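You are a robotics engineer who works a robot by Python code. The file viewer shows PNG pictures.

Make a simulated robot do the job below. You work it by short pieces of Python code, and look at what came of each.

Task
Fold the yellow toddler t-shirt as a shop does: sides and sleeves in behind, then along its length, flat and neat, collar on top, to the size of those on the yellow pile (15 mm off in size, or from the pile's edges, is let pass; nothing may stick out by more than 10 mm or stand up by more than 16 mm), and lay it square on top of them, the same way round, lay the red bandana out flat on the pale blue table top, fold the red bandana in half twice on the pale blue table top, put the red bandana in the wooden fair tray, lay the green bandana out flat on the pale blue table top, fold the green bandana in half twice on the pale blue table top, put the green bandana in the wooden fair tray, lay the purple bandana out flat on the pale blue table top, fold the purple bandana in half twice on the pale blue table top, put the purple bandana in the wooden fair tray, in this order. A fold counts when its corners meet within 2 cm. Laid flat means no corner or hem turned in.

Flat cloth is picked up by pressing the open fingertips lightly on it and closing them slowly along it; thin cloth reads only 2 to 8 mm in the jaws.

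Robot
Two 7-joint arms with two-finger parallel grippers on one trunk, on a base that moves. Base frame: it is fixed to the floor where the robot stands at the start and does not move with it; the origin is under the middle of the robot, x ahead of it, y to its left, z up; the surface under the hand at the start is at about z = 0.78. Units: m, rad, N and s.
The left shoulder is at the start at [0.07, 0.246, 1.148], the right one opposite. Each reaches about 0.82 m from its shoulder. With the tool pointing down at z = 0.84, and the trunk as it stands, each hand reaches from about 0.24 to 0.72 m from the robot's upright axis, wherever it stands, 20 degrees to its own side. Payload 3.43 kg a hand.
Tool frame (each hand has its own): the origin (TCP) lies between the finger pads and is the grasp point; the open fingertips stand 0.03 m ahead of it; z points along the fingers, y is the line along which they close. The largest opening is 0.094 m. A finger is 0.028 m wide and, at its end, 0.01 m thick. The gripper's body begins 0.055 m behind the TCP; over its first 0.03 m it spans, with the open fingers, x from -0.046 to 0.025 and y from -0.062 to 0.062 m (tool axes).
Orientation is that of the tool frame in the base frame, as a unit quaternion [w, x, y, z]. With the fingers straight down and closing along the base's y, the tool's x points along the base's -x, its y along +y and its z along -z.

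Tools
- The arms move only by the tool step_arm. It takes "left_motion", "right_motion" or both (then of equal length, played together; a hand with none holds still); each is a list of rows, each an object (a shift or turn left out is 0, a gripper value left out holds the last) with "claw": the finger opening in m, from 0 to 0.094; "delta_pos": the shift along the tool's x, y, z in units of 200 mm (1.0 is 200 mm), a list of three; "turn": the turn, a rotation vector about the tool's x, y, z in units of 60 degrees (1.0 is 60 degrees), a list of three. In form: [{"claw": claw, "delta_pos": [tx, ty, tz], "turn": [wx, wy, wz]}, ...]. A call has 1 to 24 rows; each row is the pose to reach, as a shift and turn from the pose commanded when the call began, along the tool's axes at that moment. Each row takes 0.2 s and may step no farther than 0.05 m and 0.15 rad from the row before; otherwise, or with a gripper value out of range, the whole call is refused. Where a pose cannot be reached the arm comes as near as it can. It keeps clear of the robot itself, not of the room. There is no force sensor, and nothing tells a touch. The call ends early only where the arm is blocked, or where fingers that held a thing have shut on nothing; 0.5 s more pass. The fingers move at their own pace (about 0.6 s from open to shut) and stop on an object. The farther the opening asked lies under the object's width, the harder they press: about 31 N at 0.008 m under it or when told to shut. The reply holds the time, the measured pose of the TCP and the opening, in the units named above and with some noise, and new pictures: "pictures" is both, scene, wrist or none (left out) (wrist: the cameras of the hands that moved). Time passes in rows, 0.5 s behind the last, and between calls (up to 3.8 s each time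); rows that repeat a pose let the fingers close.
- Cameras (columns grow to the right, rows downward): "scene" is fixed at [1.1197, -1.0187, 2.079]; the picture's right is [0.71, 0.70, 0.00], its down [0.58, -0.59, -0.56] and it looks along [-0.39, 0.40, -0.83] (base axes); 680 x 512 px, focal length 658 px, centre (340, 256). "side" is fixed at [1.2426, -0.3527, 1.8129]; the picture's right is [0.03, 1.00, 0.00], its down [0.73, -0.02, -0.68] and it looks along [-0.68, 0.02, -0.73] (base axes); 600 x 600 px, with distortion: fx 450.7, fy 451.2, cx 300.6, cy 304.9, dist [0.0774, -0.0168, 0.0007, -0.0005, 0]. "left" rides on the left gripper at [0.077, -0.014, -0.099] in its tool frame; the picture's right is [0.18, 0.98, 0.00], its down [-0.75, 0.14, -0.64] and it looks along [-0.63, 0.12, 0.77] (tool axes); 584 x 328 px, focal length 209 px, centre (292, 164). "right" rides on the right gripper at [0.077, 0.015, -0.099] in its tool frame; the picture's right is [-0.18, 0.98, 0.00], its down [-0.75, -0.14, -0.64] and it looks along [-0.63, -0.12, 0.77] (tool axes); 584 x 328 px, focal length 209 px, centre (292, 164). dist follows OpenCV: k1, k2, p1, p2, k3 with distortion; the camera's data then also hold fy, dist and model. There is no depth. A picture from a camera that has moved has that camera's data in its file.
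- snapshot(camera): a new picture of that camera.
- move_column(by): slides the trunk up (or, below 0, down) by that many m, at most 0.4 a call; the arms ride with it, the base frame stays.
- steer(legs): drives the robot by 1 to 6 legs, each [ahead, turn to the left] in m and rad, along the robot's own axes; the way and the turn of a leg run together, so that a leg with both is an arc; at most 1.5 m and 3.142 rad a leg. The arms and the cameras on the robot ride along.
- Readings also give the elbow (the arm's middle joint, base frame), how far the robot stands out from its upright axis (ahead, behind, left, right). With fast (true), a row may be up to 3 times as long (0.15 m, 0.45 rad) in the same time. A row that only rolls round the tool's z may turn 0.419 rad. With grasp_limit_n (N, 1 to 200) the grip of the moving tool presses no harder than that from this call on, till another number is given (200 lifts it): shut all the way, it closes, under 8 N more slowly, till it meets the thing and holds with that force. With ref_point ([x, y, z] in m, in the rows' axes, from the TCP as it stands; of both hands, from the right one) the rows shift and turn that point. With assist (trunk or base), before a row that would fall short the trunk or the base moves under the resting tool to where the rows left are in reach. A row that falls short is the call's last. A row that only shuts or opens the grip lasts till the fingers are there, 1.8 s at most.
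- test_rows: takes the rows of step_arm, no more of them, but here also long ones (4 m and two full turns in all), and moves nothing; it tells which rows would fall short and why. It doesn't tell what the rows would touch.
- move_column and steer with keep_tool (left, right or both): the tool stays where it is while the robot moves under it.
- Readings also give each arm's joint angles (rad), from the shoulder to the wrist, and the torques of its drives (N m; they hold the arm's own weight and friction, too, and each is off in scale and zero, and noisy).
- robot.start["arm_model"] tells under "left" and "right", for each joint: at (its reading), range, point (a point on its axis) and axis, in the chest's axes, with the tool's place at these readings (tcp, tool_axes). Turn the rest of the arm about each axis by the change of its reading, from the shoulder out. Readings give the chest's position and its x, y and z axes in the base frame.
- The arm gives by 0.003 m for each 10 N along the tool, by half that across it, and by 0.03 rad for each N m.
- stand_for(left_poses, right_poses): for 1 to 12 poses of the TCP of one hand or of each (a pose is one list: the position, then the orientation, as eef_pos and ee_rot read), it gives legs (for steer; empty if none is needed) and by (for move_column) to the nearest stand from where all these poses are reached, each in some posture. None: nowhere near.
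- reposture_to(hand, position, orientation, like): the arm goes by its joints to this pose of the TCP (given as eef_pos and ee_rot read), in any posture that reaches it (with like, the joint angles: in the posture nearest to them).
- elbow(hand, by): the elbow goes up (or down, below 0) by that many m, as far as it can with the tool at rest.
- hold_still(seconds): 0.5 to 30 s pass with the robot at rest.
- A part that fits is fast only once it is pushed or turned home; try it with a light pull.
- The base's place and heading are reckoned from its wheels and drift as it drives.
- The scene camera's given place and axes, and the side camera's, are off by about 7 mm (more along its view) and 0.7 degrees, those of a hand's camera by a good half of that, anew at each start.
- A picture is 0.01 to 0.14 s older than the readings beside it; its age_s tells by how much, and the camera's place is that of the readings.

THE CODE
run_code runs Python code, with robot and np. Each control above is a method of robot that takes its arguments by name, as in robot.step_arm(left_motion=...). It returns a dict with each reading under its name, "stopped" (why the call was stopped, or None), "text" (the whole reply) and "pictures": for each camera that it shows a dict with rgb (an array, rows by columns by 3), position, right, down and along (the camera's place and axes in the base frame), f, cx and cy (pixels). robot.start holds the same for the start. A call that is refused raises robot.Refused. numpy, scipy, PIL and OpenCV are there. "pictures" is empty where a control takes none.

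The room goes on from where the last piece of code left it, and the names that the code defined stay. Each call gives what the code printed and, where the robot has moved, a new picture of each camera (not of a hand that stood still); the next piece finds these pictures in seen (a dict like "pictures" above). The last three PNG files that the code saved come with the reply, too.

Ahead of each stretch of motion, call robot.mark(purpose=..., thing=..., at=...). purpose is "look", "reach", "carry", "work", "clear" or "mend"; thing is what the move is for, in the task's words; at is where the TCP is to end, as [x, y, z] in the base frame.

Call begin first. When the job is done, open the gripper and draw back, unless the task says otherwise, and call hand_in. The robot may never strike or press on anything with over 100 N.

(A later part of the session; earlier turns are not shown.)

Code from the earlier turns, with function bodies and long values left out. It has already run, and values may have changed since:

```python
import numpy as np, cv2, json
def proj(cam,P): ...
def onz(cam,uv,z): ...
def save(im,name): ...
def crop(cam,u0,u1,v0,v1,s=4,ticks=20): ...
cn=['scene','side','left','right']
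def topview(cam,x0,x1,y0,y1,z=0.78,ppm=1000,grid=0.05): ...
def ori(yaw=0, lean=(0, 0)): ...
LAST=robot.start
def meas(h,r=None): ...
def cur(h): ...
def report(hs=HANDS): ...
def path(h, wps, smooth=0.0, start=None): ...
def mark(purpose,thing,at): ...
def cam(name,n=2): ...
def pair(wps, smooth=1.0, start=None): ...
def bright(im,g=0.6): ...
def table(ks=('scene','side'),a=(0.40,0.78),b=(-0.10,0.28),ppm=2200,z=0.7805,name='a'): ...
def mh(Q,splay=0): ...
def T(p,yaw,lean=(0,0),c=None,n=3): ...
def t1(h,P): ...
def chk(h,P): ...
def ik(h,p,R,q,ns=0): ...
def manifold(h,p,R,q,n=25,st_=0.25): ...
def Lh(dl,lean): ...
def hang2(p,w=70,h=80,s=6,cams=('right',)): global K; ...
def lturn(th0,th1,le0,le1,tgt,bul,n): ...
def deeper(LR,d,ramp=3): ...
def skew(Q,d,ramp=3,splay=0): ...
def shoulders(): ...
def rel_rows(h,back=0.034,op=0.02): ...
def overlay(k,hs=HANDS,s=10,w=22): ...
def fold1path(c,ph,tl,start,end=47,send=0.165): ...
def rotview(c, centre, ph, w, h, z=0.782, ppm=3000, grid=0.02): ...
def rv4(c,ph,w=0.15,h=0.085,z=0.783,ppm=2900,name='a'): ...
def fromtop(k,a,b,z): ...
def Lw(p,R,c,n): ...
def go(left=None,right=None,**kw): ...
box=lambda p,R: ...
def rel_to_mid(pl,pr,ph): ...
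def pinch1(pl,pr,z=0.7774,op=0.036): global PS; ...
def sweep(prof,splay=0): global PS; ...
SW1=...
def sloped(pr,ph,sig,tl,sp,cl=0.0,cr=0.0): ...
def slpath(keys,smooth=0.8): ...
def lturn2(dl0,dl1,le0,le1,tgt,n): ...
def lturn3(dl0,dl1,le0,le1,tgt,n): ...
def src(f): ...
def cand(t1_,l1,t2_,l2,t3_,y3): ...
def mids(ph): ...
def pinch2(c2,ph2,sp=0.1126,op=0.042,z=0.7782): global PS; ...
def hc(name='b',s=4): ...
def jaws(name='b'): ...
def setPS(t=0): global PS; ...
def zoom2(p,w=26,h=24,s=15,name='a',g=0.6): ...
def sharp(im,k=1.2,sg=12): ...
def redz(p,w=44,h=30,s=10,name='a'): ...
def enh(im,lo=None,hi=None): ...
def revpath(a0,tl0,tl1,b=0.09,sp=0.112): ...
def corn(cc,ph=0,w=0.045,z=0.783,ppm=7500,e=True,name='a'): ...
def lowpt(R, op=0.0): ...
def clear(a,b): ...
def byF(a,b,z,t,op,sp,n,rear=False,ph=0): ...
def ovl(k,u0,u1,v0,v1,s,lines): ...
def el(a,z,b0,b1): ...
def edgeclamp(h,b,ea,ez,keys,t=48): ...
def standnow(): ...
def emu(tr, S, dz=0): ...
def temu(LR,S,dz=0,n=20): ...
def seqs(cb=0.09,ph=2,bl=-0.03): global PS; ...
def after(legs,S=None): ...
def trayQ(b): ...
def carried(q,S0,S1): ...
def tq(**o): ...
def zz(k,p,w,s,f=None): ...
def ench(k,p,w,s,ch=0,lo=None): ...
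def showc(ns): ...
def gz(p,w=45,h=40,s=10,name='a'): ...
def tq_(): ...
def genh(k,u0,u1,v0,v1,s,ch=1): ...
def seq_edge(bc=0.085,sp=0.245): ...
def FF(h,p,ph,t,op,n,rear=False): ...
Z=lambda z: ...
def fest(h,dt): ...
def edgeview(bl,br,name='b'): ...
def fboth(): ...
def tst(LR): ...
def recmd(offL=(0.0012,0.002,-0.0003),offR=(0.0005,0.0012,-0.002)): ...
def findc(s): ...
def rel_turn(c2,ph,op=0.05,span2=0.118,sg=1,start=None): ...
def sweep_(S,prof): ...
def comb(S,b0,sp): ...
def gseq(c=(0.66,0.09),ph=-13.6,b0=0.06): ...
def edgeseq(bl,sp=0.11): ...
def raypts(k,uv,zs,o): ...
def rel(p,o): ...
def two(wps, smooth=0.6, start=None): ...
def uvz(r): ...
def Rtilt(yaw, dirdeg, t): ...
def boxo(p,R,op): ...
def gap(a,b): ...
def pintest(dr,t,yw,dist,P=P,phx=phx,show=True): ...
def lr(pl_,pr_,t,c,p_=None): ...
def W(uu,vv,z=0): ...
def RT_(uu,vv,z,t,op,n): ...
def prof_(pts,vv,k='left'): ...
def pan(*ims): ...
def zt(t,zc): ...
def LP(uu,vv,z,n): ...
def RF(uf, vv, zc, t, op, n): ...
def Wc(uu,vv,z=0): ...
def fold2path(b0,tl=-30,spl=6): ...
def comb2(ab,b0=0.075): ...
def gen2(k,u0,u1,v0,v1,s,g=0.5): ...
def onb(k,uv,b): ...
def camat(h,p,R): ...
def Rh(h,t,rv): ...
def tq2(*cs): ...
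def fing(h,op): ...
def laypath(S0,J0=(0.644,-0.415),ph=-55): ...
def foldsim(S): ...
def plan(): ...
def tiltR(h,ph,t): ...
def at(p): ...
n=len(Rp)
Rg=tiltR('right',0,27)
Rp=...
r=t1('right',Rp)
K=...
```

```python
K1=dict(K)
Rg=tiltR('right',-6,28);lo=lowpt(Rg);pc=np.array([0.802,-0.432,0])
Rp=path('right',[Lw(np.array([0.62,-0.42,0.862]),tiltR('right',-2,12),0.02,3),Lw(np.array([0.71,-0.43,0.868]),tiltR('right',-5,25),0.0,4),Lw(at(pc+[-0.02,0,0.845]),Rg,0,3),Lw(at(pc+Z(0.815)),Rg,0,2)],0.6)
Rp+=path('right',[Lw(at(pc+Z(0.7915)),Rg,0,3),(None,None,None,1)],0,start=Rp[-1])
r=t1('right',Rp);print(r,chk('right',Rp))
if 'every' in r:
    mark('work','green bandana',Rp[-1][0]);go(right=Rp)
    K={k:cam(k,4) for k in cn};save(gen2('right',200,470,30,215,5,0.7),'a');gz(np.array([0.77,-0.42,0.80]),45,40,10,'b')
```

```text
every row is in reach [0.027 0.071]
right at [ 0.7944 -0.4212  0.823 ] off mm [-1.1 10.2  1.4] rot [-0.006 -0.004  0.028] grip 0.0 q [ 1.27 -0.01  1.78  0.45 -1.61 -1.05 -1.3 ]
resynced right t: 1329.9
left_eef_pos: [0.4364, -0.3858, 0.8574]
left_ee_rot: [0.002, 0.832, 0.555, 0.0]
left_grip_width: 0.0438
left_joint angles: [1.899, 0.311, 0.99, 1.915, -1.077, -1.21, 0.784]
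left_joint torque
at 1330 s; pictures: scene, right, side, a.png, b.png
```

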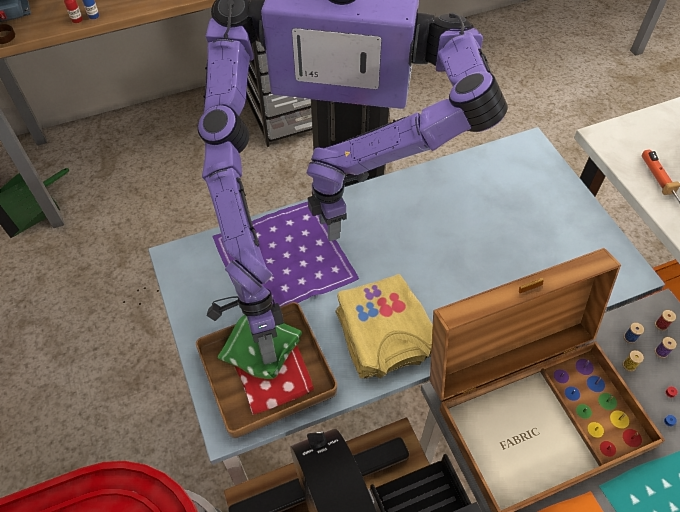

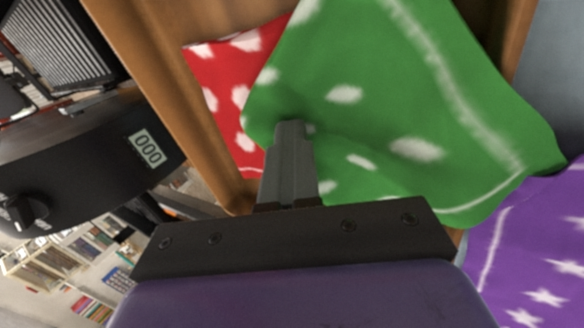

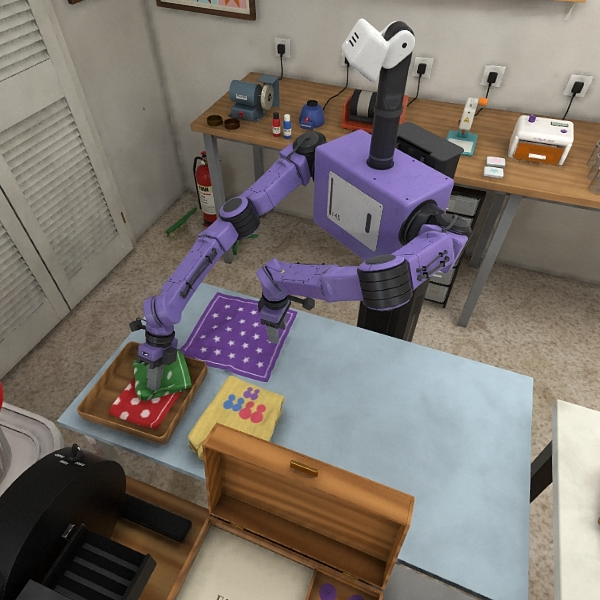

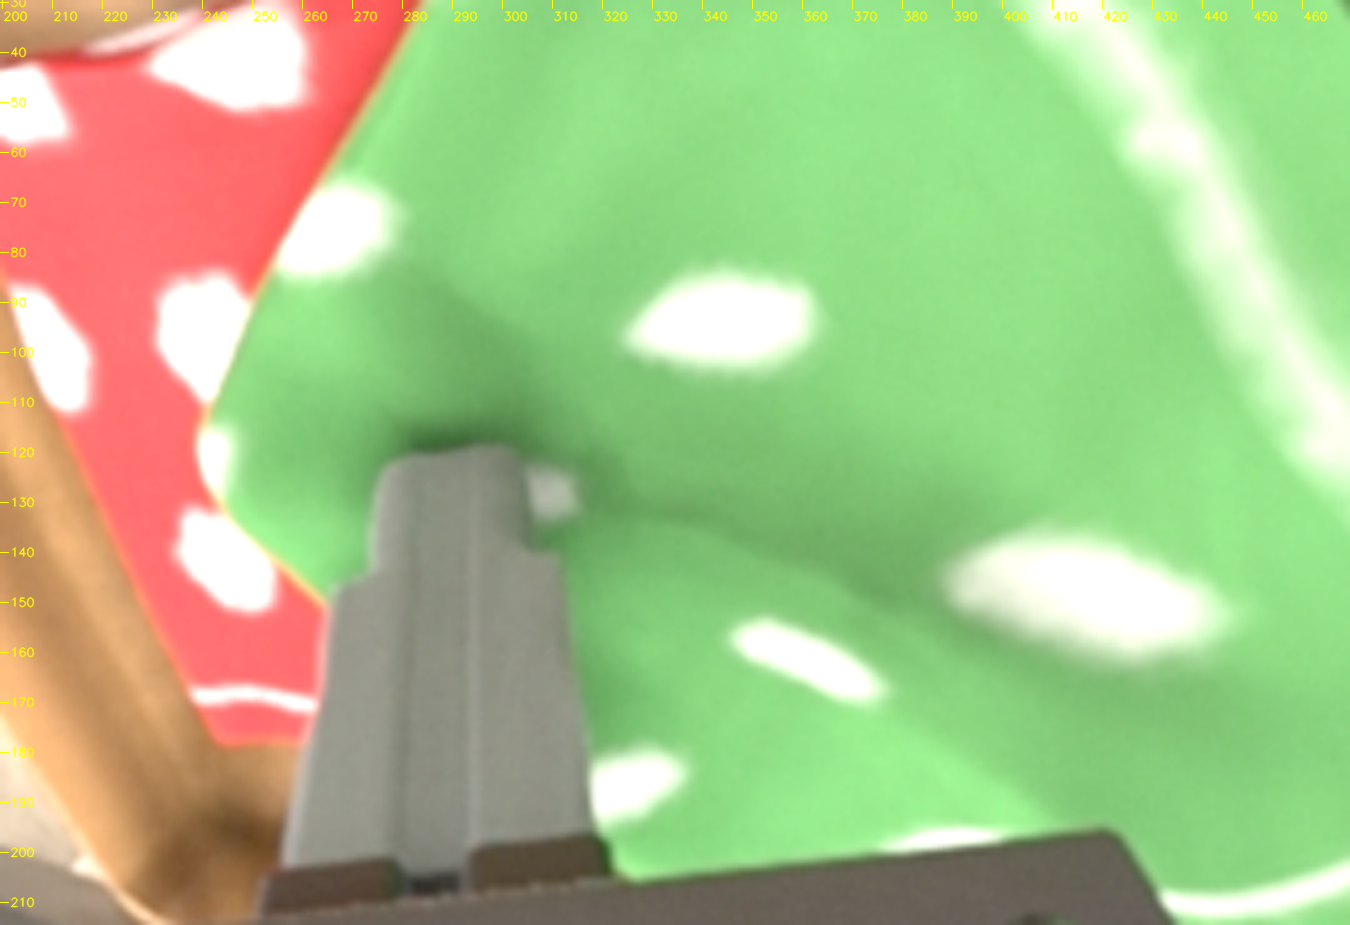

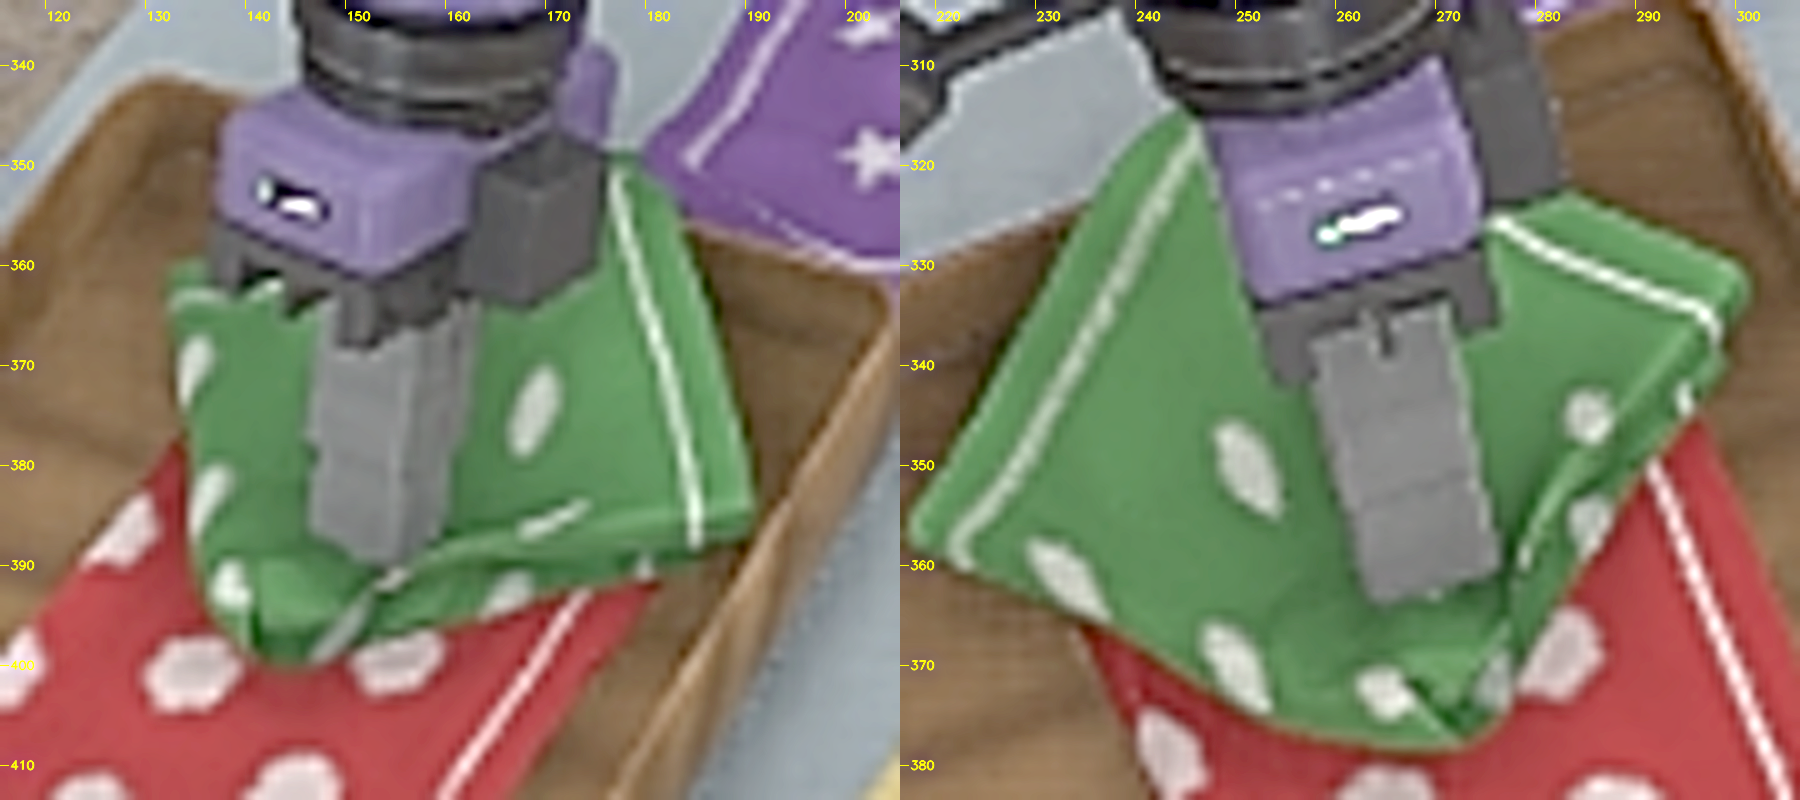

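```python
for f in [ori,tiltR,at,lowpt,T,Lw,cur,meas,report,path,go,chk,mark,pair,setPS,mh,rel_rows,rel_turn,sweep_,pinch1,pinch2]:
    try: print(src(f))
    except Exception as e: print(f,e)
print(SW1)
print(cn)
```

```text
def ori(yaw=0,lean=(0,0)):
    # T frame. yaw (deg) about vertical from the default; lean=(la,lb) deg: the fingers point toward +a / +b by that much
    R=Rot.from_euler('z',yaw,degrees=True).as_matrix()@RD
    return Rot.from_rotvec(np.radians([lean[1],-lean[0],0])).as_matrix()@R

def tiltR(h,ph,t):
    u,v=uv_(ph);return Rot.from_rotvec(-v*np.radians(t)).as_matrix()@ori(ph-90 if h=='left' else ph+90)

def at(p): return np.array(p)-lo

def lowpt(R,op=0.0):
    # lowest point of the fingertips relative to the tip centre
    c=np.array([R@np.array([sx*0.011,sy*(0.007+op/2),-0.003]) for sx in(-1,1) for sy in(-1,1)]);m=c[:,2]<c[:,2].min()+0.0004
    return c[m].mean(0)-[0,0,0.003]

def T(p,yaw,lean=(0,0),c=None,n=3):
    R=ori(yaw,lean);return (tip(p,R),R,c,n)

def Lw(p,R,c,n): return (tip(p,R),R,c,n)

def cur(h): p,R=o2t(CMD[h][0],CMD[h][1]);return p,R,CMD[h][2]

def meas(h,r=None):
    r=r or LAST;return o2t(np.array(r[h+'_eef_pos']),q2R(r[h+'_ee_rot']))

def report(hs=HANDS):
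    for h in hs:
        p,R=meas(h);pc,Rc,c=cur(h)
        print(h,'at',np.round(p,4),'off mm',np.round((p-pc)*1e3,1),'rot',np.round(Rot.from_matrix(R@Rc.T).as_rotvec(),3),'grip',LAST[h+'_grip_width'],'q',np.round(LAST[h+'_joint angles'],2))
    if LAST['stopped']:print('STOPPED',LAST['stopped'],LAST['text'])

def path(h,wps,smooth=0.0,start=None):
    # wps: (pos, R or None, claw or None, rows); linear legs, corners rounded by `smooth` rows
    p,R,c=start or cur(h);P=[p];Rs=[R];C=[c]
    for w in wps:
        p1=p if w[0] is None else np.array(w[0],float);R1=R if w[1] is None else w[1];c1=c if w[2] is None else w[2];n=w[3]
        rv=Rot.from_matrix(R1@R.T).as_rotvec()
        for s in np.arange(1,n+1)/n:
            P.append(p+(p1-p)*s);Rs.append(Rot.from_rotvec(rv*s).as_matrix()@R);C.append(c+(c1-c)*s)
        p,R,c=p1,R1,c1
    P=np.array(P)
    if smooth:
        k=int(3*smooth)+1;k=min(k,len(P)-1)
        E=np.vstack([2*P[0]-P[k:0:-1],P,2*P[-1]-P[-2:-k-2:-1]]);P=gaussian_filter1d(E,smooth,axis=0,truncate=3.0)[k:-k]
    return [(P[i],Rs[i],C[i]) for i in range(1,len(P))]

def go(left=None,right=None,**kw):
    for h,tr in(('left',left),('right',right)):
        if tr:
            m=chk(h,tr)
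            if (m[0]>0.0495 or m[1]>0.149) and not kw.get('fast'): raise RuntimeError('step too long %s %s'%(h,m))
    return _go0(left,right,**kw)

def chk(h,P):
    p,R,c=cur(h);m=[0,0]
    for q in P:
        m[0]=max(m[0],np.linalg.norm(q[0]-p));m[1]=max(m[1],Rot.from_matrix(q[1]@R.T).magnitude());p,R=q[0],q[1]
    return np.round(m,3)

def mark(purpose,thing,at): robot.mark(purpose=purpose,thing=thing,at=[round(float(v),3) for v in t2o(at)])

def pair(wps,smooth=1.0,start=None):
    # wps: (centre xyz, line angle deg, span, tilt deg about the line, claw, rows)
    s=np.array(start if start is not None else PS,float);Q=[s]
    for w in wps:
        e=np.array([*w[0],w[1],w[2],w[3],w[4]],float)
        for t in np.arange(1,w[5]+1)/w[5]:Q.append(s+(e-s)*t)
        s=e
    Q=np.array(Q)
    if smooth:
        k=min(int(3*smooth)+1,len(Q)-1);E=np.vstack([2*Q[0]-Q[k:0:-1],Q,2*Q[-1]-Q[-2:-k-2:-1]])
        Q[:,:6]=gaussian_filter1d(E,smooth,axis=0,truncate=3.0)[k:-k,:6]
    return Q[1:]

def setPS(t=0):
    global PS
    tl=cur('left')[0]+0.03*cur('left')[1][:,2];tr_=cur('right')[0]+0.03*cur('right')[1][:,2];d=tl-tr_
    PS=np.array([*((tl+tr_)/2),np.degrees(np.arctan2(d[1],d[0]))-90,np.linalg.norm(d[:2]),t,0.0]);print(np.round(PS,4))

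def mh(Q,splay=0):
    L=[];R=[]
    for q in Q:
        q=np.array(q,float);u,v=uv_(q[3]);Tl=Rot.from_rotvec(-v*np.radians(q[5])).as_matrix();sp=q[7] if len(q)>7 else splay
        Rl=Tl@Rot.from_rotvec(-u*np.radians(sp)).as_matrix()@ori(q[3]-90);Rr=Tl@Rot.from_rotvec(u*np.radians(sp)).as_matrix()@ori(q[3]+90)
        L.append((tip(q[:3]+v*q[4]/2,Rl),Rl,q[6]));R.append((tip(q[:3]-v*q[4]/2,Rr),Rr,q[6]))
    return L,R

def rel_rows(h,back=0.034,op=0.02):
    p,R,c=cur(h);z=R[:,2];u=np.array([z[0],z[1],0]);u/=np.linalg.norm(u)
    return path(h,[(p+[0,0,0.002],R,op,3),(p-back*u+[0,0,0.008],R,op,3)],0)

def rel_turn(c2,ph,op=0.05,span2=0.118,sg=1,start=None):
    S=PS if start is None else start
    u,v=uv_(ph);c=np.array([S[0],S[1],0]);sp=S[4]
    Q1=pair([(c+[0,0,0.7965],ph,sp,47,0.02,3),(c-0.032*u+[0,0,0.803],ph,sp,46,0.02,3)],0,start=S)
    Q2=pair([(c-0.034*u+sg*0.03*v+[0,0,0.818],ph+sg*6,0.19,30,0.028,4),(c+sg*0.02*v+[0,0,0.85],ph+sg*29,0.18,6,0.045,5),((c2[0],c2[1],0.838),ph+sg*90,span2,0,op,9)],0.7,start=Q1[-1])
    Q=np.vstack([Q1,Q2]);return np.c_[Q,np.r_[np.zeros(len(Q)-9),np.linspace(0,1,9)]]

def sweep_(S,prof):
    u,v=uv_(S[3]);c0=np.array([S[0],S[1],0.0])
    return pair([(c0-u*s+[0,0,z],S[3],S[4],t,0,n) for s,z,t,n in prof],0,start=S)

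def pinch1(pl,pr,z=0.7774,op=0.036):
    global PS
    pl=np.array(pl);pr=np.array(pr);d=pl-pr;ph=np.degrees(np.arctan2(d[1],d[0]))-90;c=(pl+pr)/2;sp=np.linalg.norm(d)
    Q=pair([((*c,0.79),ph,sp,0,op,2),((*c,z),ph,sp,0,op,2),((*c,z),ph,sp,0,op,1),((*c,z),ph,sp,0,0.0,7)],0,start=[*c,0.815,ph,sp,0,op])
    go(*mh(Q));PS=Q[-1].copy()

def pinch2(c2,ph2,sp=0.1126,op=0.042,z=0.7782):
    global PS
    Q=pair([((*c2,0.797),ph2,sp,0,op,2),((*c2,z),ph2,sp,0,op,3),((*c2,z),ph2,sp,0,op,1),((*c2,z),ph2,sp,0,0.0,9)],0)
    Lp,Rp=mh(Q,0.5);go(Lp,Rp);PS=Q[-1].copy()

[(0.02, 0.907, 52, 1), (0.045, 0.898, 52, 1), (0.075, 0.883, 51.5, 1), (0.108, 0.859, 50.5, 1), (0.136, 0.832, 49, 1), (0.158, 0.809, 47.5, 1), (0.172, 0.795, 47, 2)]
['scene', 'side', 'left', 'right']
at 1330 s; pictures: none, as the robot has not moved
```

```python
for f in [table,topview,rv4,gz,genh,gen2,pan,tq,onz,proj,crop,save,boxo,gap,tst,t1]:
    try: print(src(f))
    except Exception as e: print(f,e)
K={k:cam(k,n) for k in cn} if False else None
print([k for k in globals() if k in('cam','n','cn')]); print(src(cam))
```

```text
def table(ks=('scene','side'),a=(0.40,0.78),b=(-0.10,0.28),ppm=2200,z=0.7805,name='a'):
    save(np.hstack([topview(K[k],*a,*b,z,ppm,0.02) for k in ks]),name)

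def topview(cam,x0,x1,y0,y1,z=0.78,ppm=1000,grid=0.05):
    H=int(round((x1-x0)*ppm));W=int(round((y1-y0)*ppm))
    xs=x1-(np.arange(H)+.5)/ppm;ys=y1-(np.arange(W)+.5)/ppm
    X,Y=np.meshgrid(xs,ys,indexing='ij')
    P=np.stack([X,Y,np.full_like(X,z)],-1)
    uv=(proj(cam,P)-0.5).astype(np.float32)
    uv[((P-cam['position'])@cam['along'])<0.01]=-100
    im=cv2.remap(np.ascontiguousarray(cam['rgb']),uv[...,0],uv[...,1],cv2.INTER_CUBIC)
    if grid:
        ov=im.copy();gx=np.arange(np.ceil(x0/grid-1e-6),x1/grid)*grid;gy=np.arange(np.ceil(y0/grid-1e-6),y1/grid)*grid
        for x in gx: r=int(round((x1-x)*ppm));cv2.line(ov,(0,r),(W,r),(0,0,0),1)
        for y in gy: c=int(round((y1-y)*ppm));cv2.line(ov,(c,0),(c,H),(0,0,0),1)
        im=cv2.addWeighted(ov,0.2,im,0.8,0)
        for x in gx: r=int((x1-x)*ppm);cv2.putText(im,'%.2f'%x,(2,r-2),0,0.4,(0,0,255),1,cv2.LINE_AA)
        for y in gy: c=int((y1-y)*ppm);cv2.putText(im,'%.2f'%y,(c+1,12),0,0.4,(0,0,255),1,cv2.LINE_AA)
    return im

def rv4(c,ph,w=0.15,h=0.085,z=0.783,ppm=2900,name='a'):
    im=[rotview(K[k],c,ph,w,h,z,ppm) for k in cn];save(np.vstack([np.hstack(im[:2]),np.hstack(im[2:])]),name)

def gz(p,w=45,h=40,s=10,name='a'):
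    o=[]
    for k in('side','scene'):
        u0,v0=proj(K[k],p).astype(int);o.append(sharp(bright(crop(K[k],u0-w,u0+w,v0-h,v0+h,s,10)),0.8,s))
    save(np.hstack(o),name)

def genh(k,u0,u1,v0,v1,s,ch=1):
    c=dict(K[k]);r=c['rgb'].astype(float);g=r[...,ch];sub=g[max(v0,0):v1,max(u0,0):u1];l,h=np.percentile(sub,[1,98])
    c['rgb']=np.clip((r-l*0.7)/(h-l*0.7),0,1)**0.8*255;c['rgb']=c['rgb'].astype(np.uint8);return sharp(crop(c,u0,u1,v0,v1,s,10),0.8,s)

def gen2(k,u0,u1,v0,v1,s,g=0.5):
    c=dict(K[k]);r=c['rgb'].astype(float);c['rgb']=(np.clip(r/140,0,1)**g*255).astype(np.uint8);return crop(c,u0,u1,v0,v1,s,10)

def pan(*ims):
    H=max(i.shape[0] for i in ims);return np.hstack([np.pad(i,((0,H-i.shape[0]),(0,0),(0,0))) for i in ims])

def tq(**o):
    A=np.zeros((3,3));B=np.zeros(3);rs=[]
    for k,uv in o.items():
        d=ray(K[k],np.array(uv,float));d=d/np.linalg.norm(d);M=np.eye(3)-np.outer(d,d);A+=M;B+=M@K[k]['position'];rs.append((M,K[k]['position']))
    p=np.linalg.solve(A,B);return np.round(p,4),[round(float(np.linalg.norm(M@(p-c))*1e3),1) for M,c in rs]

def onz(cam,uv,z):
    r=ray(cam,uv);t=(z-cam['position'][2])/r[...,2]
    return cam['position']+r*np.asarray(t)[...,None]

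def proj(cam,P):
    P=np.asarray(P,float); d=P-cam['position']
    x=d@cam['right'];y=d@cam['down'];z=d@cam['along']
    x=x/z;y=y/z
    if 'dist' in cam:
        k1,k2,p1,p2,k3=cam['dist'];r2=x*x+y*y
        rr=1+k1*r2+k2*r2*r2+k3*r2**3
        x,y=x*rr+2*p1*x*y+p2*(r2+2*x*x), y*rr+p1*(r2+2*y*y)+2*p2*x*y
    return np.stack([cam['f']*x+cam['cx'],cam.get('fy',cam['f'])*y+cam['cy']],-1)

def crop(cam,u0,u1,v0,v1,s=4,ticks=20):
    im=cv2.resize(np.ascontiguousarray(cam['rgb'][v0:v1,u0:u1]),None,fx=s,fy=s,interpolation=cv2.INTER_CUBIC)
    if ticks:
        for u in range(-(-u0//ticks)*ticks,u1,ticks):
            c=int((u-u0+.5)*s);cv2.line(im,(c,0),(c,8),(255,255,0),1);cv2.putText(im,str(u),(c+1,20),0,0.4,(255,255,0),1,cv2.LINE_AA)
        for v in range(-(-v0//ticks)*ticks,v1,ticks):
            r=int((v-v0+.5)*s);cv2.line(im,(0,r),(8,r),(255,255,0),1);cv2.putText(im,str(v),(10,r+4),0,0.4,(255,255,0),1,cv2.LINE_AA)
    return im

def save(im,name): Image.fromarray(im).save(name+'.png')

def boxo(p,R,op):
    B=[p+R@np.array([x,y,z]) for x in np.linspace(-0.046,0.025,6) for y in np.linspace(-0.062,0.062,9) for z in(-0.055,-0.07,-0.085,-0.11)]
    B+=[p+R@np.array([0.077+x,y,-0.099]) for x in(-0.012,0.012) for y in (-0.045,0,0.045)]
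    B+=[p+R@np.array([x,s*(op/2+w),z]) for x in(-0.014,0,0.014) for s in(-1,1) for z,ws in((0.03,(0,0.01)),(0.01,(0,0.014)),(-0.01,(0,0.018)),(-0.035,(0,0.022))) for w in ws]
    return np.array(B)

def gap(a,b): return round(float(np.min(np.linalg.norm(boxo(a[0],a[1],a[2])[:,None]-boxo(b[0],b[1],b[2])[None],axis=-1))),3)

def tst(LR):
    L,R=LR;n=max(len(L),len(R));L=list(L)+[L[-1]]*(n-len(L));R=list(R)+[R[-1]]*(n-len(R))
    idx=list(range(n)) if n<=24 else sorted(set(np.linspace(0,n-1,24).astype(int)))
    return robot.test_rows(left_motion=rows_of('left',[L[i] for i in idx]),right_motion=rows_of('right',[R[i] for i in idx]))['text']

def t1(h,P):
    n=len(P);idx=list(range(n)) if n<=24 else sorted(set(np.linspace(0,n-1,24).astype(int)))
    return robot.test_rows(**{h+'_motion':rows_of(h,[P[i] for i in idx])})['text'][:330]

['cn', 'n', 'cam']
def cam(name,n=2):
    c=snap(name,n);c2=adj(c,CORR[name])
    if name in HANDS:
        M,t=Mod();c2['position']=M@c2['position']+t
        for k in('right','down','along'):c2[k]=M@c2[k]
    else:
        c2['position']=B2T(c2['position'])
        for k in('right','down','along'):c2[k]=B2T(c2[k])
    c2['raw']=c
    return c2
at 1330 s; pictures: none, as the robot has not moved
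```

```python
K={k:cam(k,4) for k in cn}
report()
save(pan(K['scene']['rgb'],K['side']['rgb']),'a')
save(np.vstack([cv2.resize(K[k]['rgb'],None,fx=2,fy=2,interpolation=cv2.INTER_CUBIC) for k in('left','right')]),'b')
gz(np.array([0.73,-0.42,0.8]),w=60,h=60,s=7,name='c')
```

```text
left at [ 0.553  -0.1828  0.8574] off mm [-0.   0.2  2.4] rot [-0.002 -0.003  0.006] grip 0.0438 q [ 1.9   0.31  0.99  1.92 -1.08 -1.21  0.78]
right at [ 0.7944 -0.4212  0.823 ] off mm [0. 0. 0.] rot [0. 0. 0.] grip 0.0 q [ 1.27 -0.01  1.78  0.45 -1.61 -1.05 -1.3 ]
at 1330 s; pictures: a.png, b.png, c.png
```

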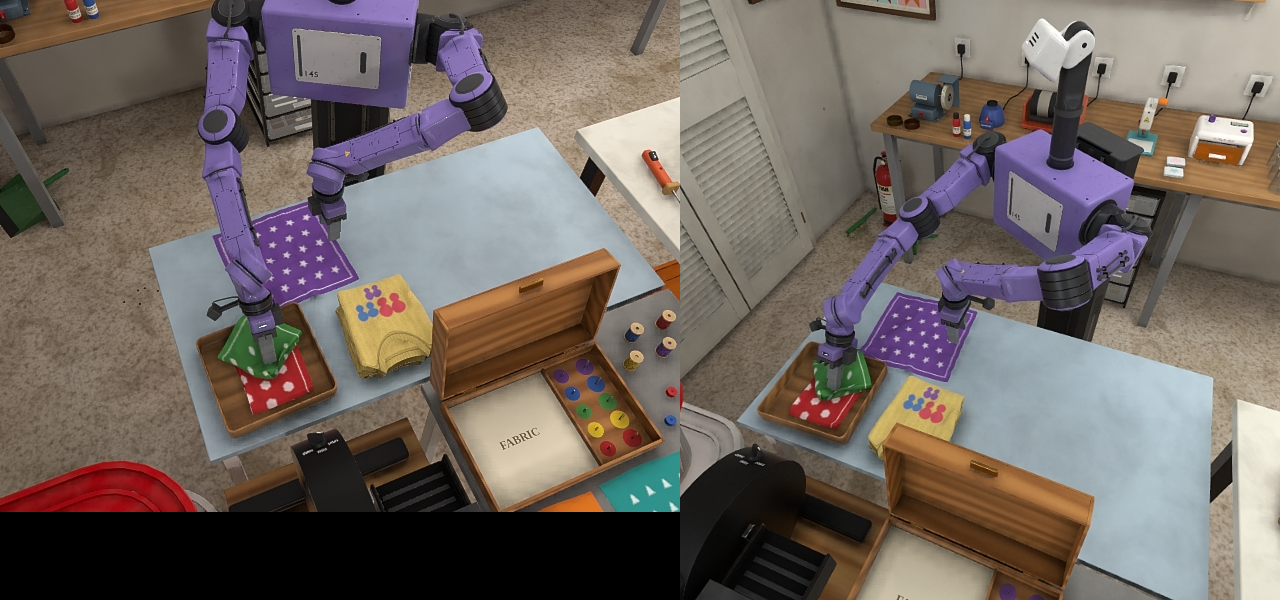

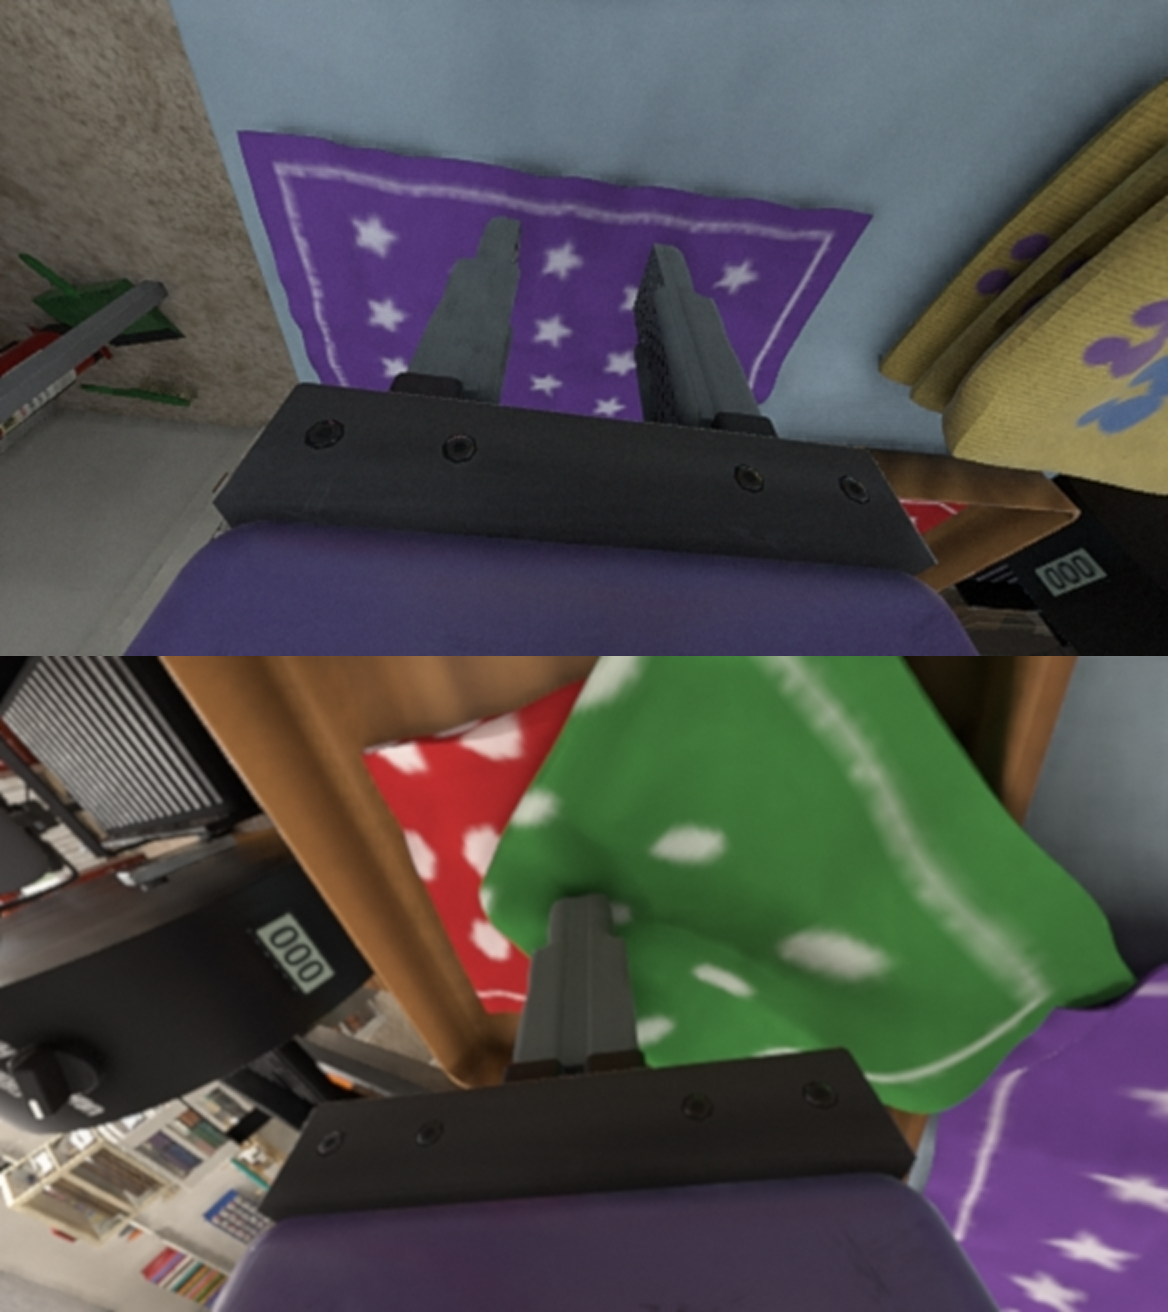

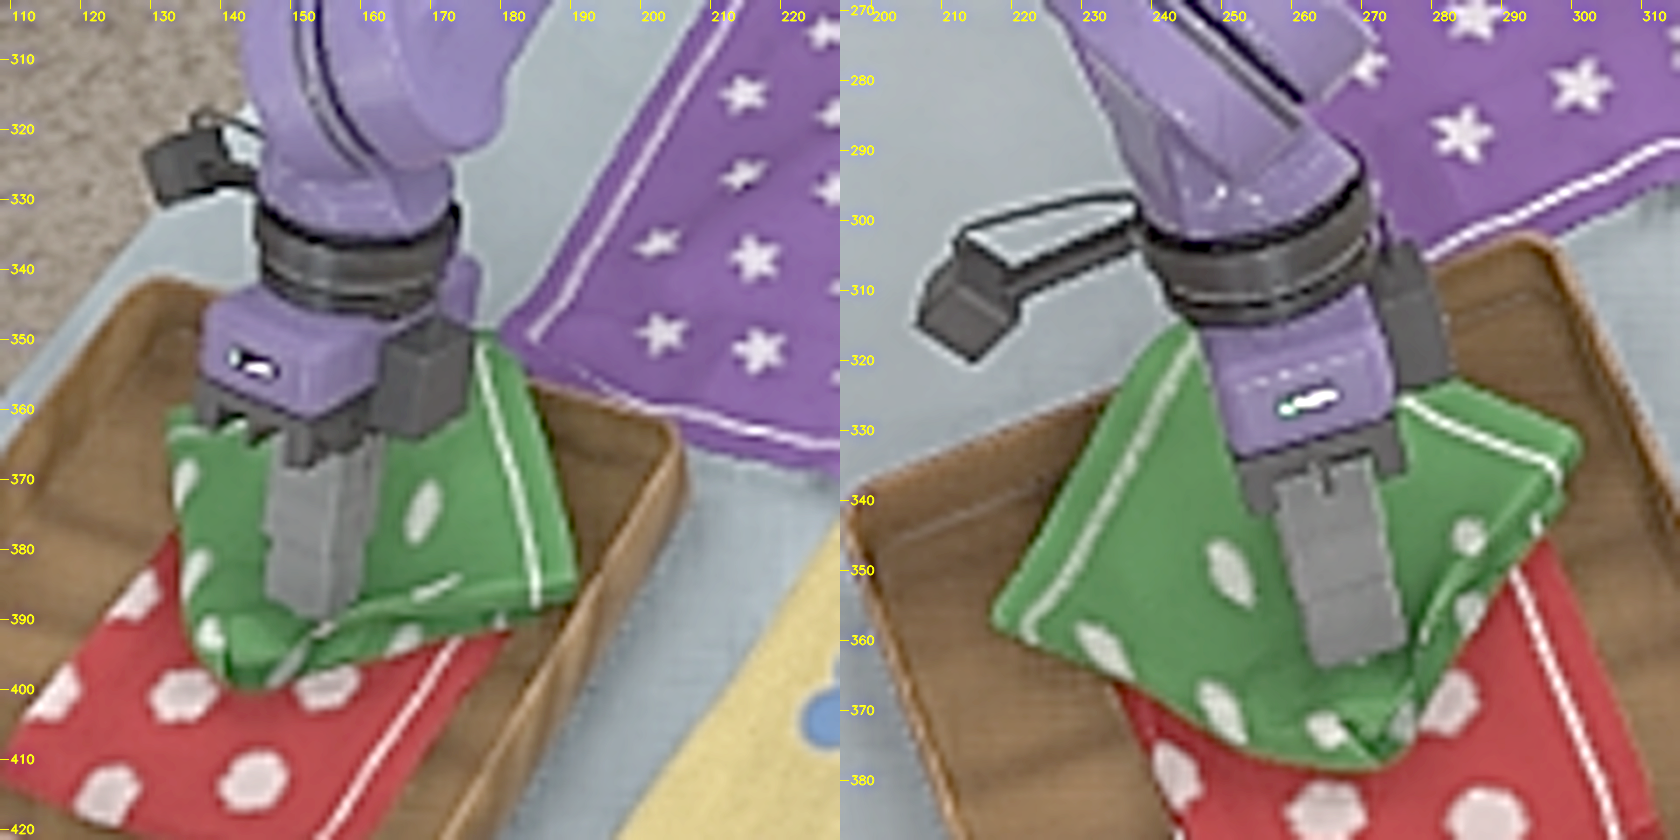

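```python
K0=K
p,R,c=cur('right')
print(p+0.03*R[:,2]+lowpt(R))
mark('mend','green bandana (snagged corner holds the purple bandana up)',p+[-0.02,0,0])
P=path('right',[(p+[-0.002,0,-0.0015],R,0,1),(p+[-0.02,0,-0.0015],R,0,7)],0)
go(None,P);report(['right'])
K={k:cam(k,3) for k in cn}
save(np.vstack([cv2.resize(x['right']['rgb'],None,fx=2,fy=2,interpolation=cv2.INTER_CUBIC) for x in(K0,K)]),'b')
gz(np.array([0.73,-0.42,0.8]),w=60,h=60,s=7,name='c')
```

```text
[ 0.80101286 -0.42181139  0.79290711]
right at [ 0.775  -0.4217  0.8217] off mm [ 0.6 -0.5  0.2] rot [-0.001 -0.002 -0.   ] grip 0.0 q [ 1.23  0.14  1.78  0.73 -1.7  -1.09 -1.14]
right at [ 0.775  -0.4217  0.8217] off mm [ 0.6 -0.5  0.2] rot [-0.001 -0.002 -0.   ] grip 0.0 q [ 1.23  0.14  1.78  0.73 -1.7  -1.09 -1.14]
at 1332 s; pictures: scene, right, side, b.png, c.png
```

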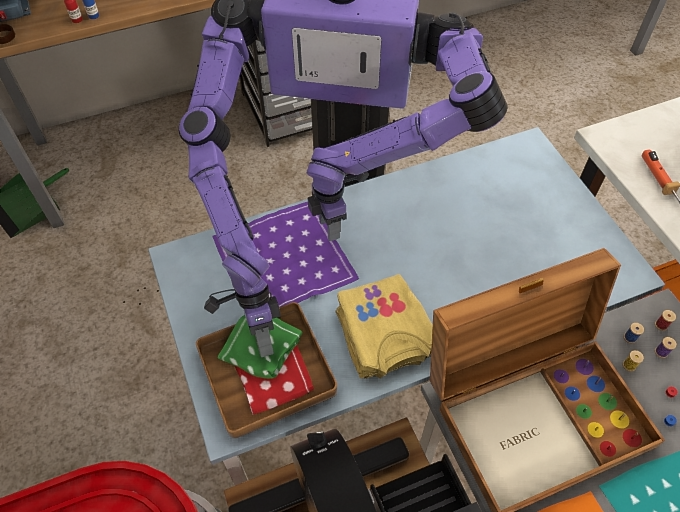

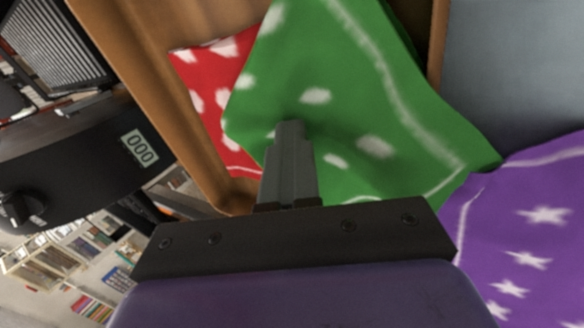

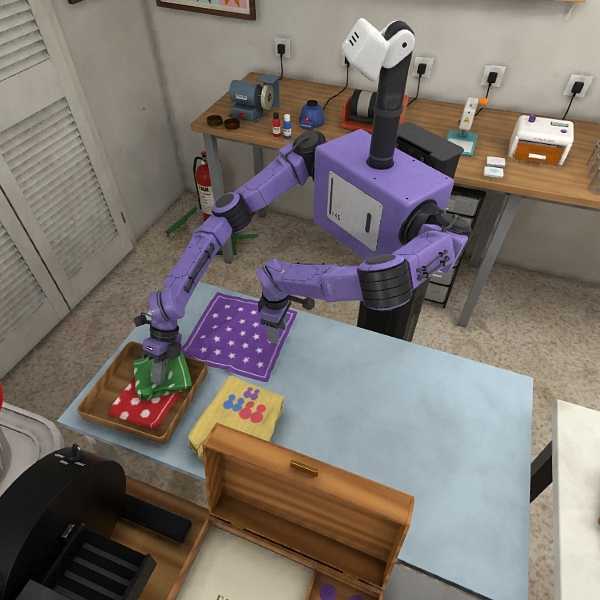

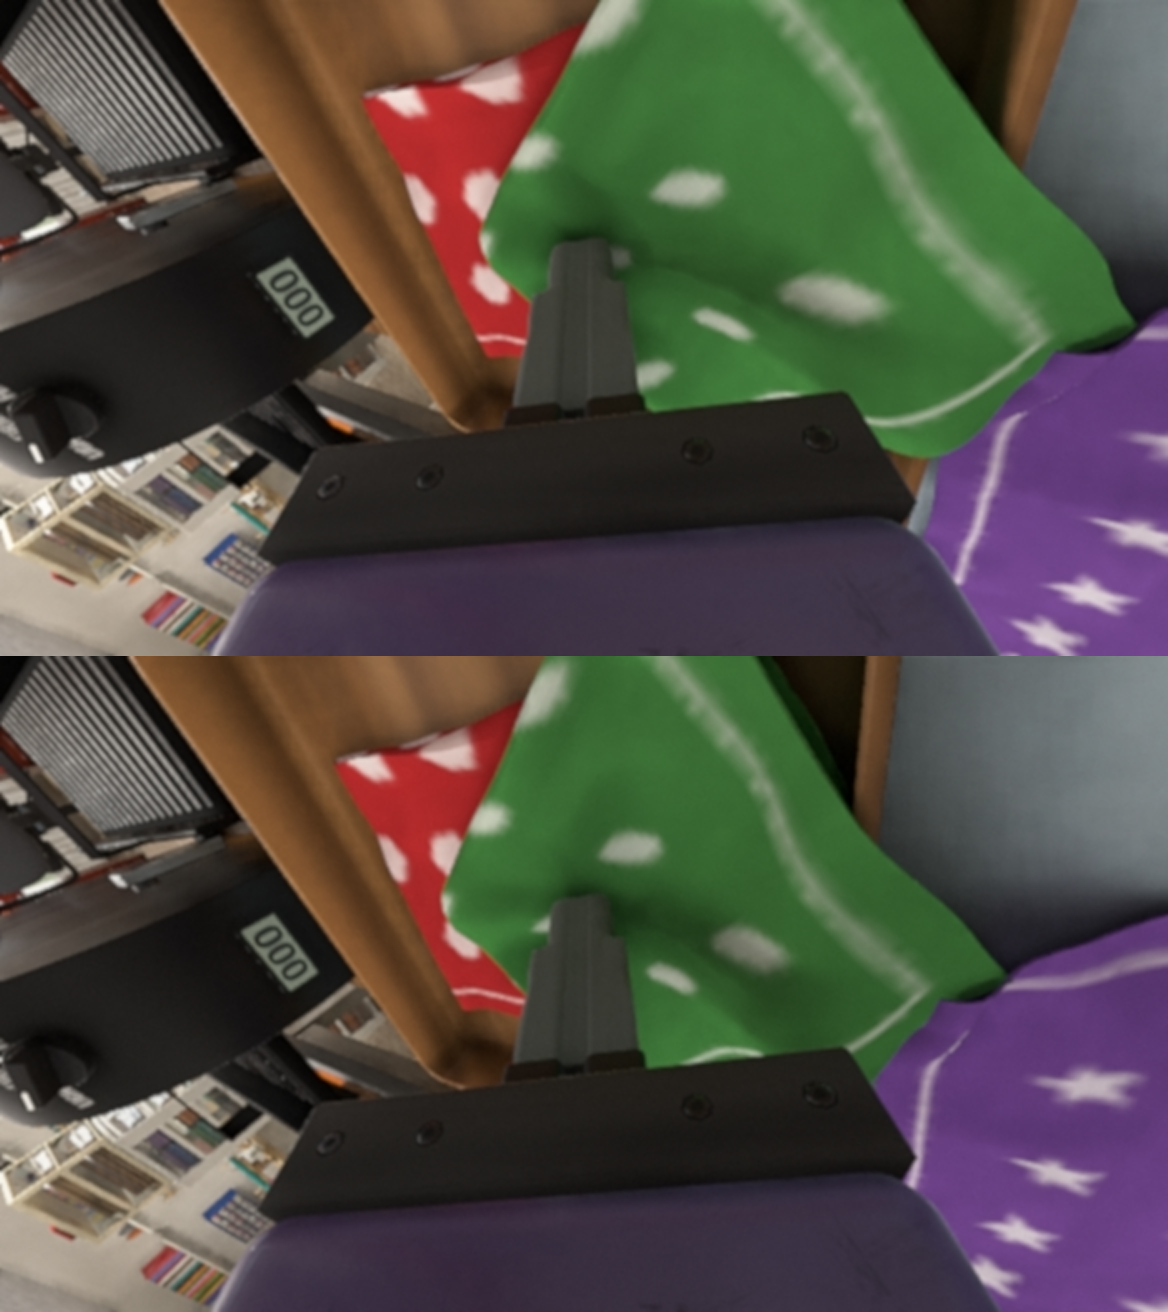

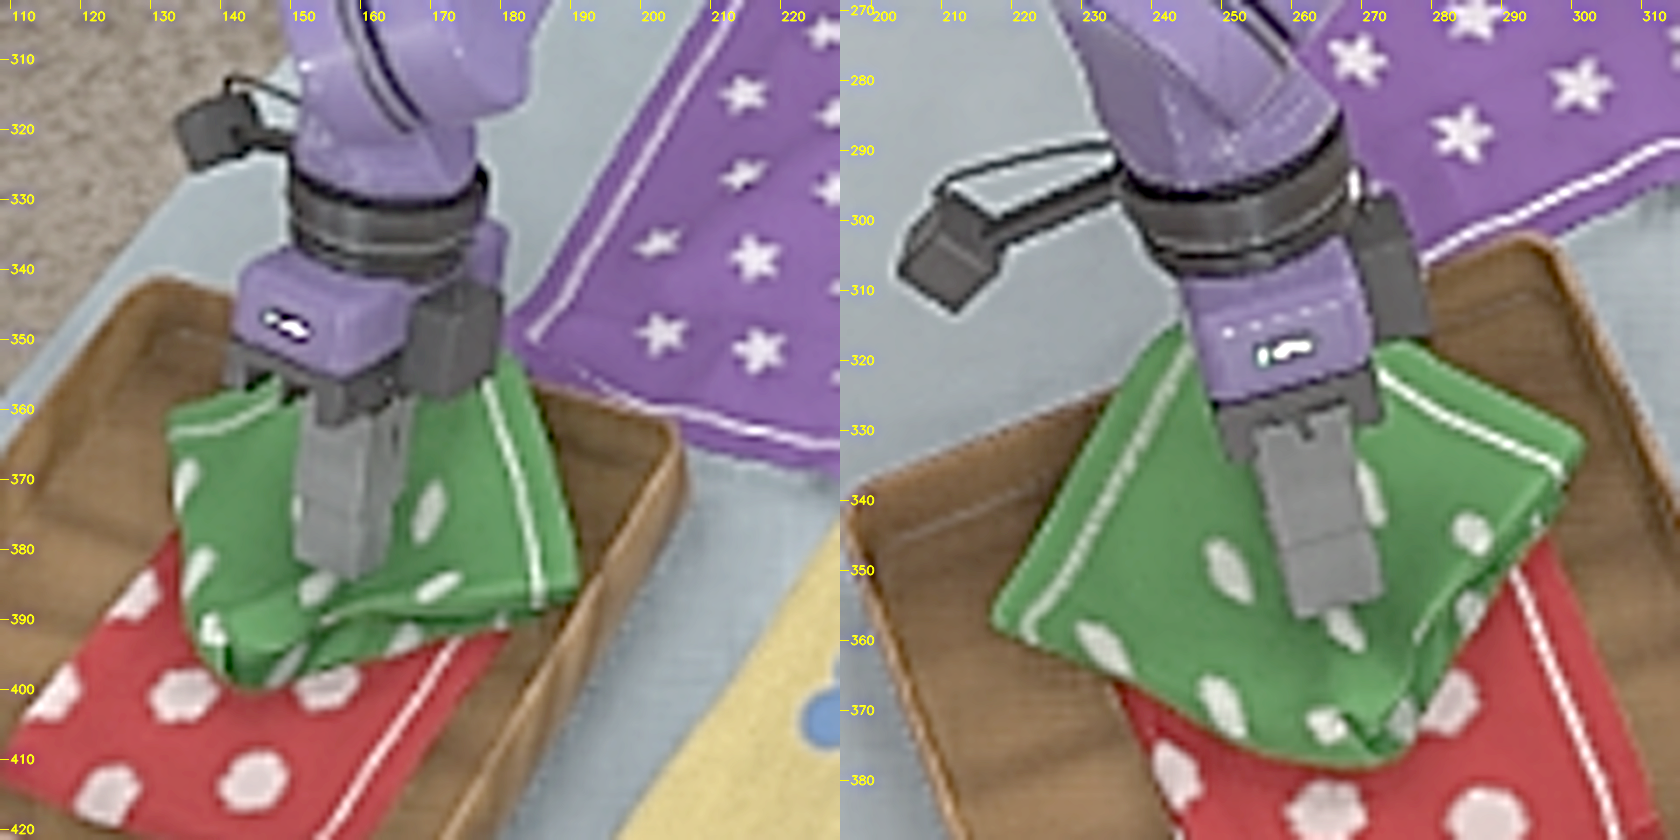

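```python
p,R,c=cur('right')
P=path('right',[(p+[0,0,-0.004],R,0,3)],0)
go(None,P)
p2,R2=meas('right');print(p2+0.03*R2[:,2]+lowpt(R2))
print(LAST['right_joint torques'] if 'right_joint torques' in LAST else [k for k in LAST])
```

```text
right at [ 0.7751 -0.422   0.8177] off mm [ 0.7 -0.8  0.2] rot [0. 0. 0.] grip 0.0 q [ 1.22  0.14  1.78  0.72 -1.7  -1.08 -1.15]
[ 0.7816938  -0.42260134  0.78760711]
[20.31, -0.97, 5.59, 2.53, -0.05, 0.47, 0.03]
at 1333 s; pictures: scene, right, side
```

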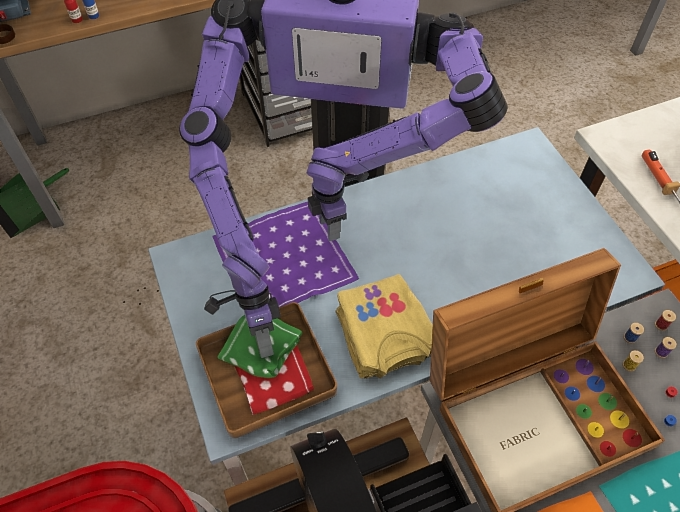

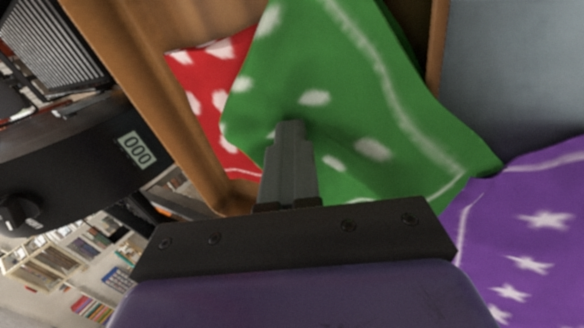

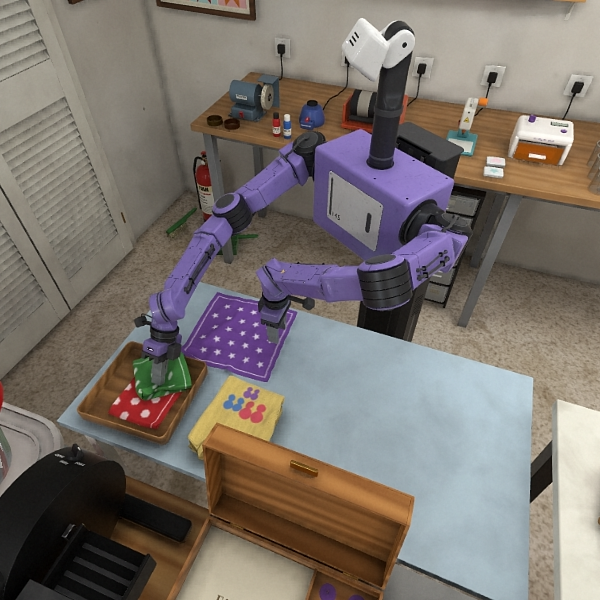

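```python
p,R,c=cur('right')
P=path('right',[(p+[0,0,-0.0025],R,0,2)],0)
go(None,P)
p2,R2=meas('right');print(p2+0.03*R2[:,2]+lowpt(R2))
print(LAST['right_joint torques'])
K={k:cam(k,3) for k in cn}
gz(np.array([0.76,-0.42,0.8]),w=60,h=60,s=7,name='c')
```

```text
right at [ 0.7751 -0.4219  0.8167] off mm [ 0.6 -0.7  1.7] rot [-0.001 -0.002 -0.   ] grip 0.0 q [ 1.22  0.13  1.78  0.71 -1.7  -1.08 -1.16]
[ 0.78169732 -0.42254154  0.78661828]
[19.28, -0.6, 4.88, 2.2, -0.01, 0.37, 0.02]
at 1334 s; pictures: scene, side, c.png
```

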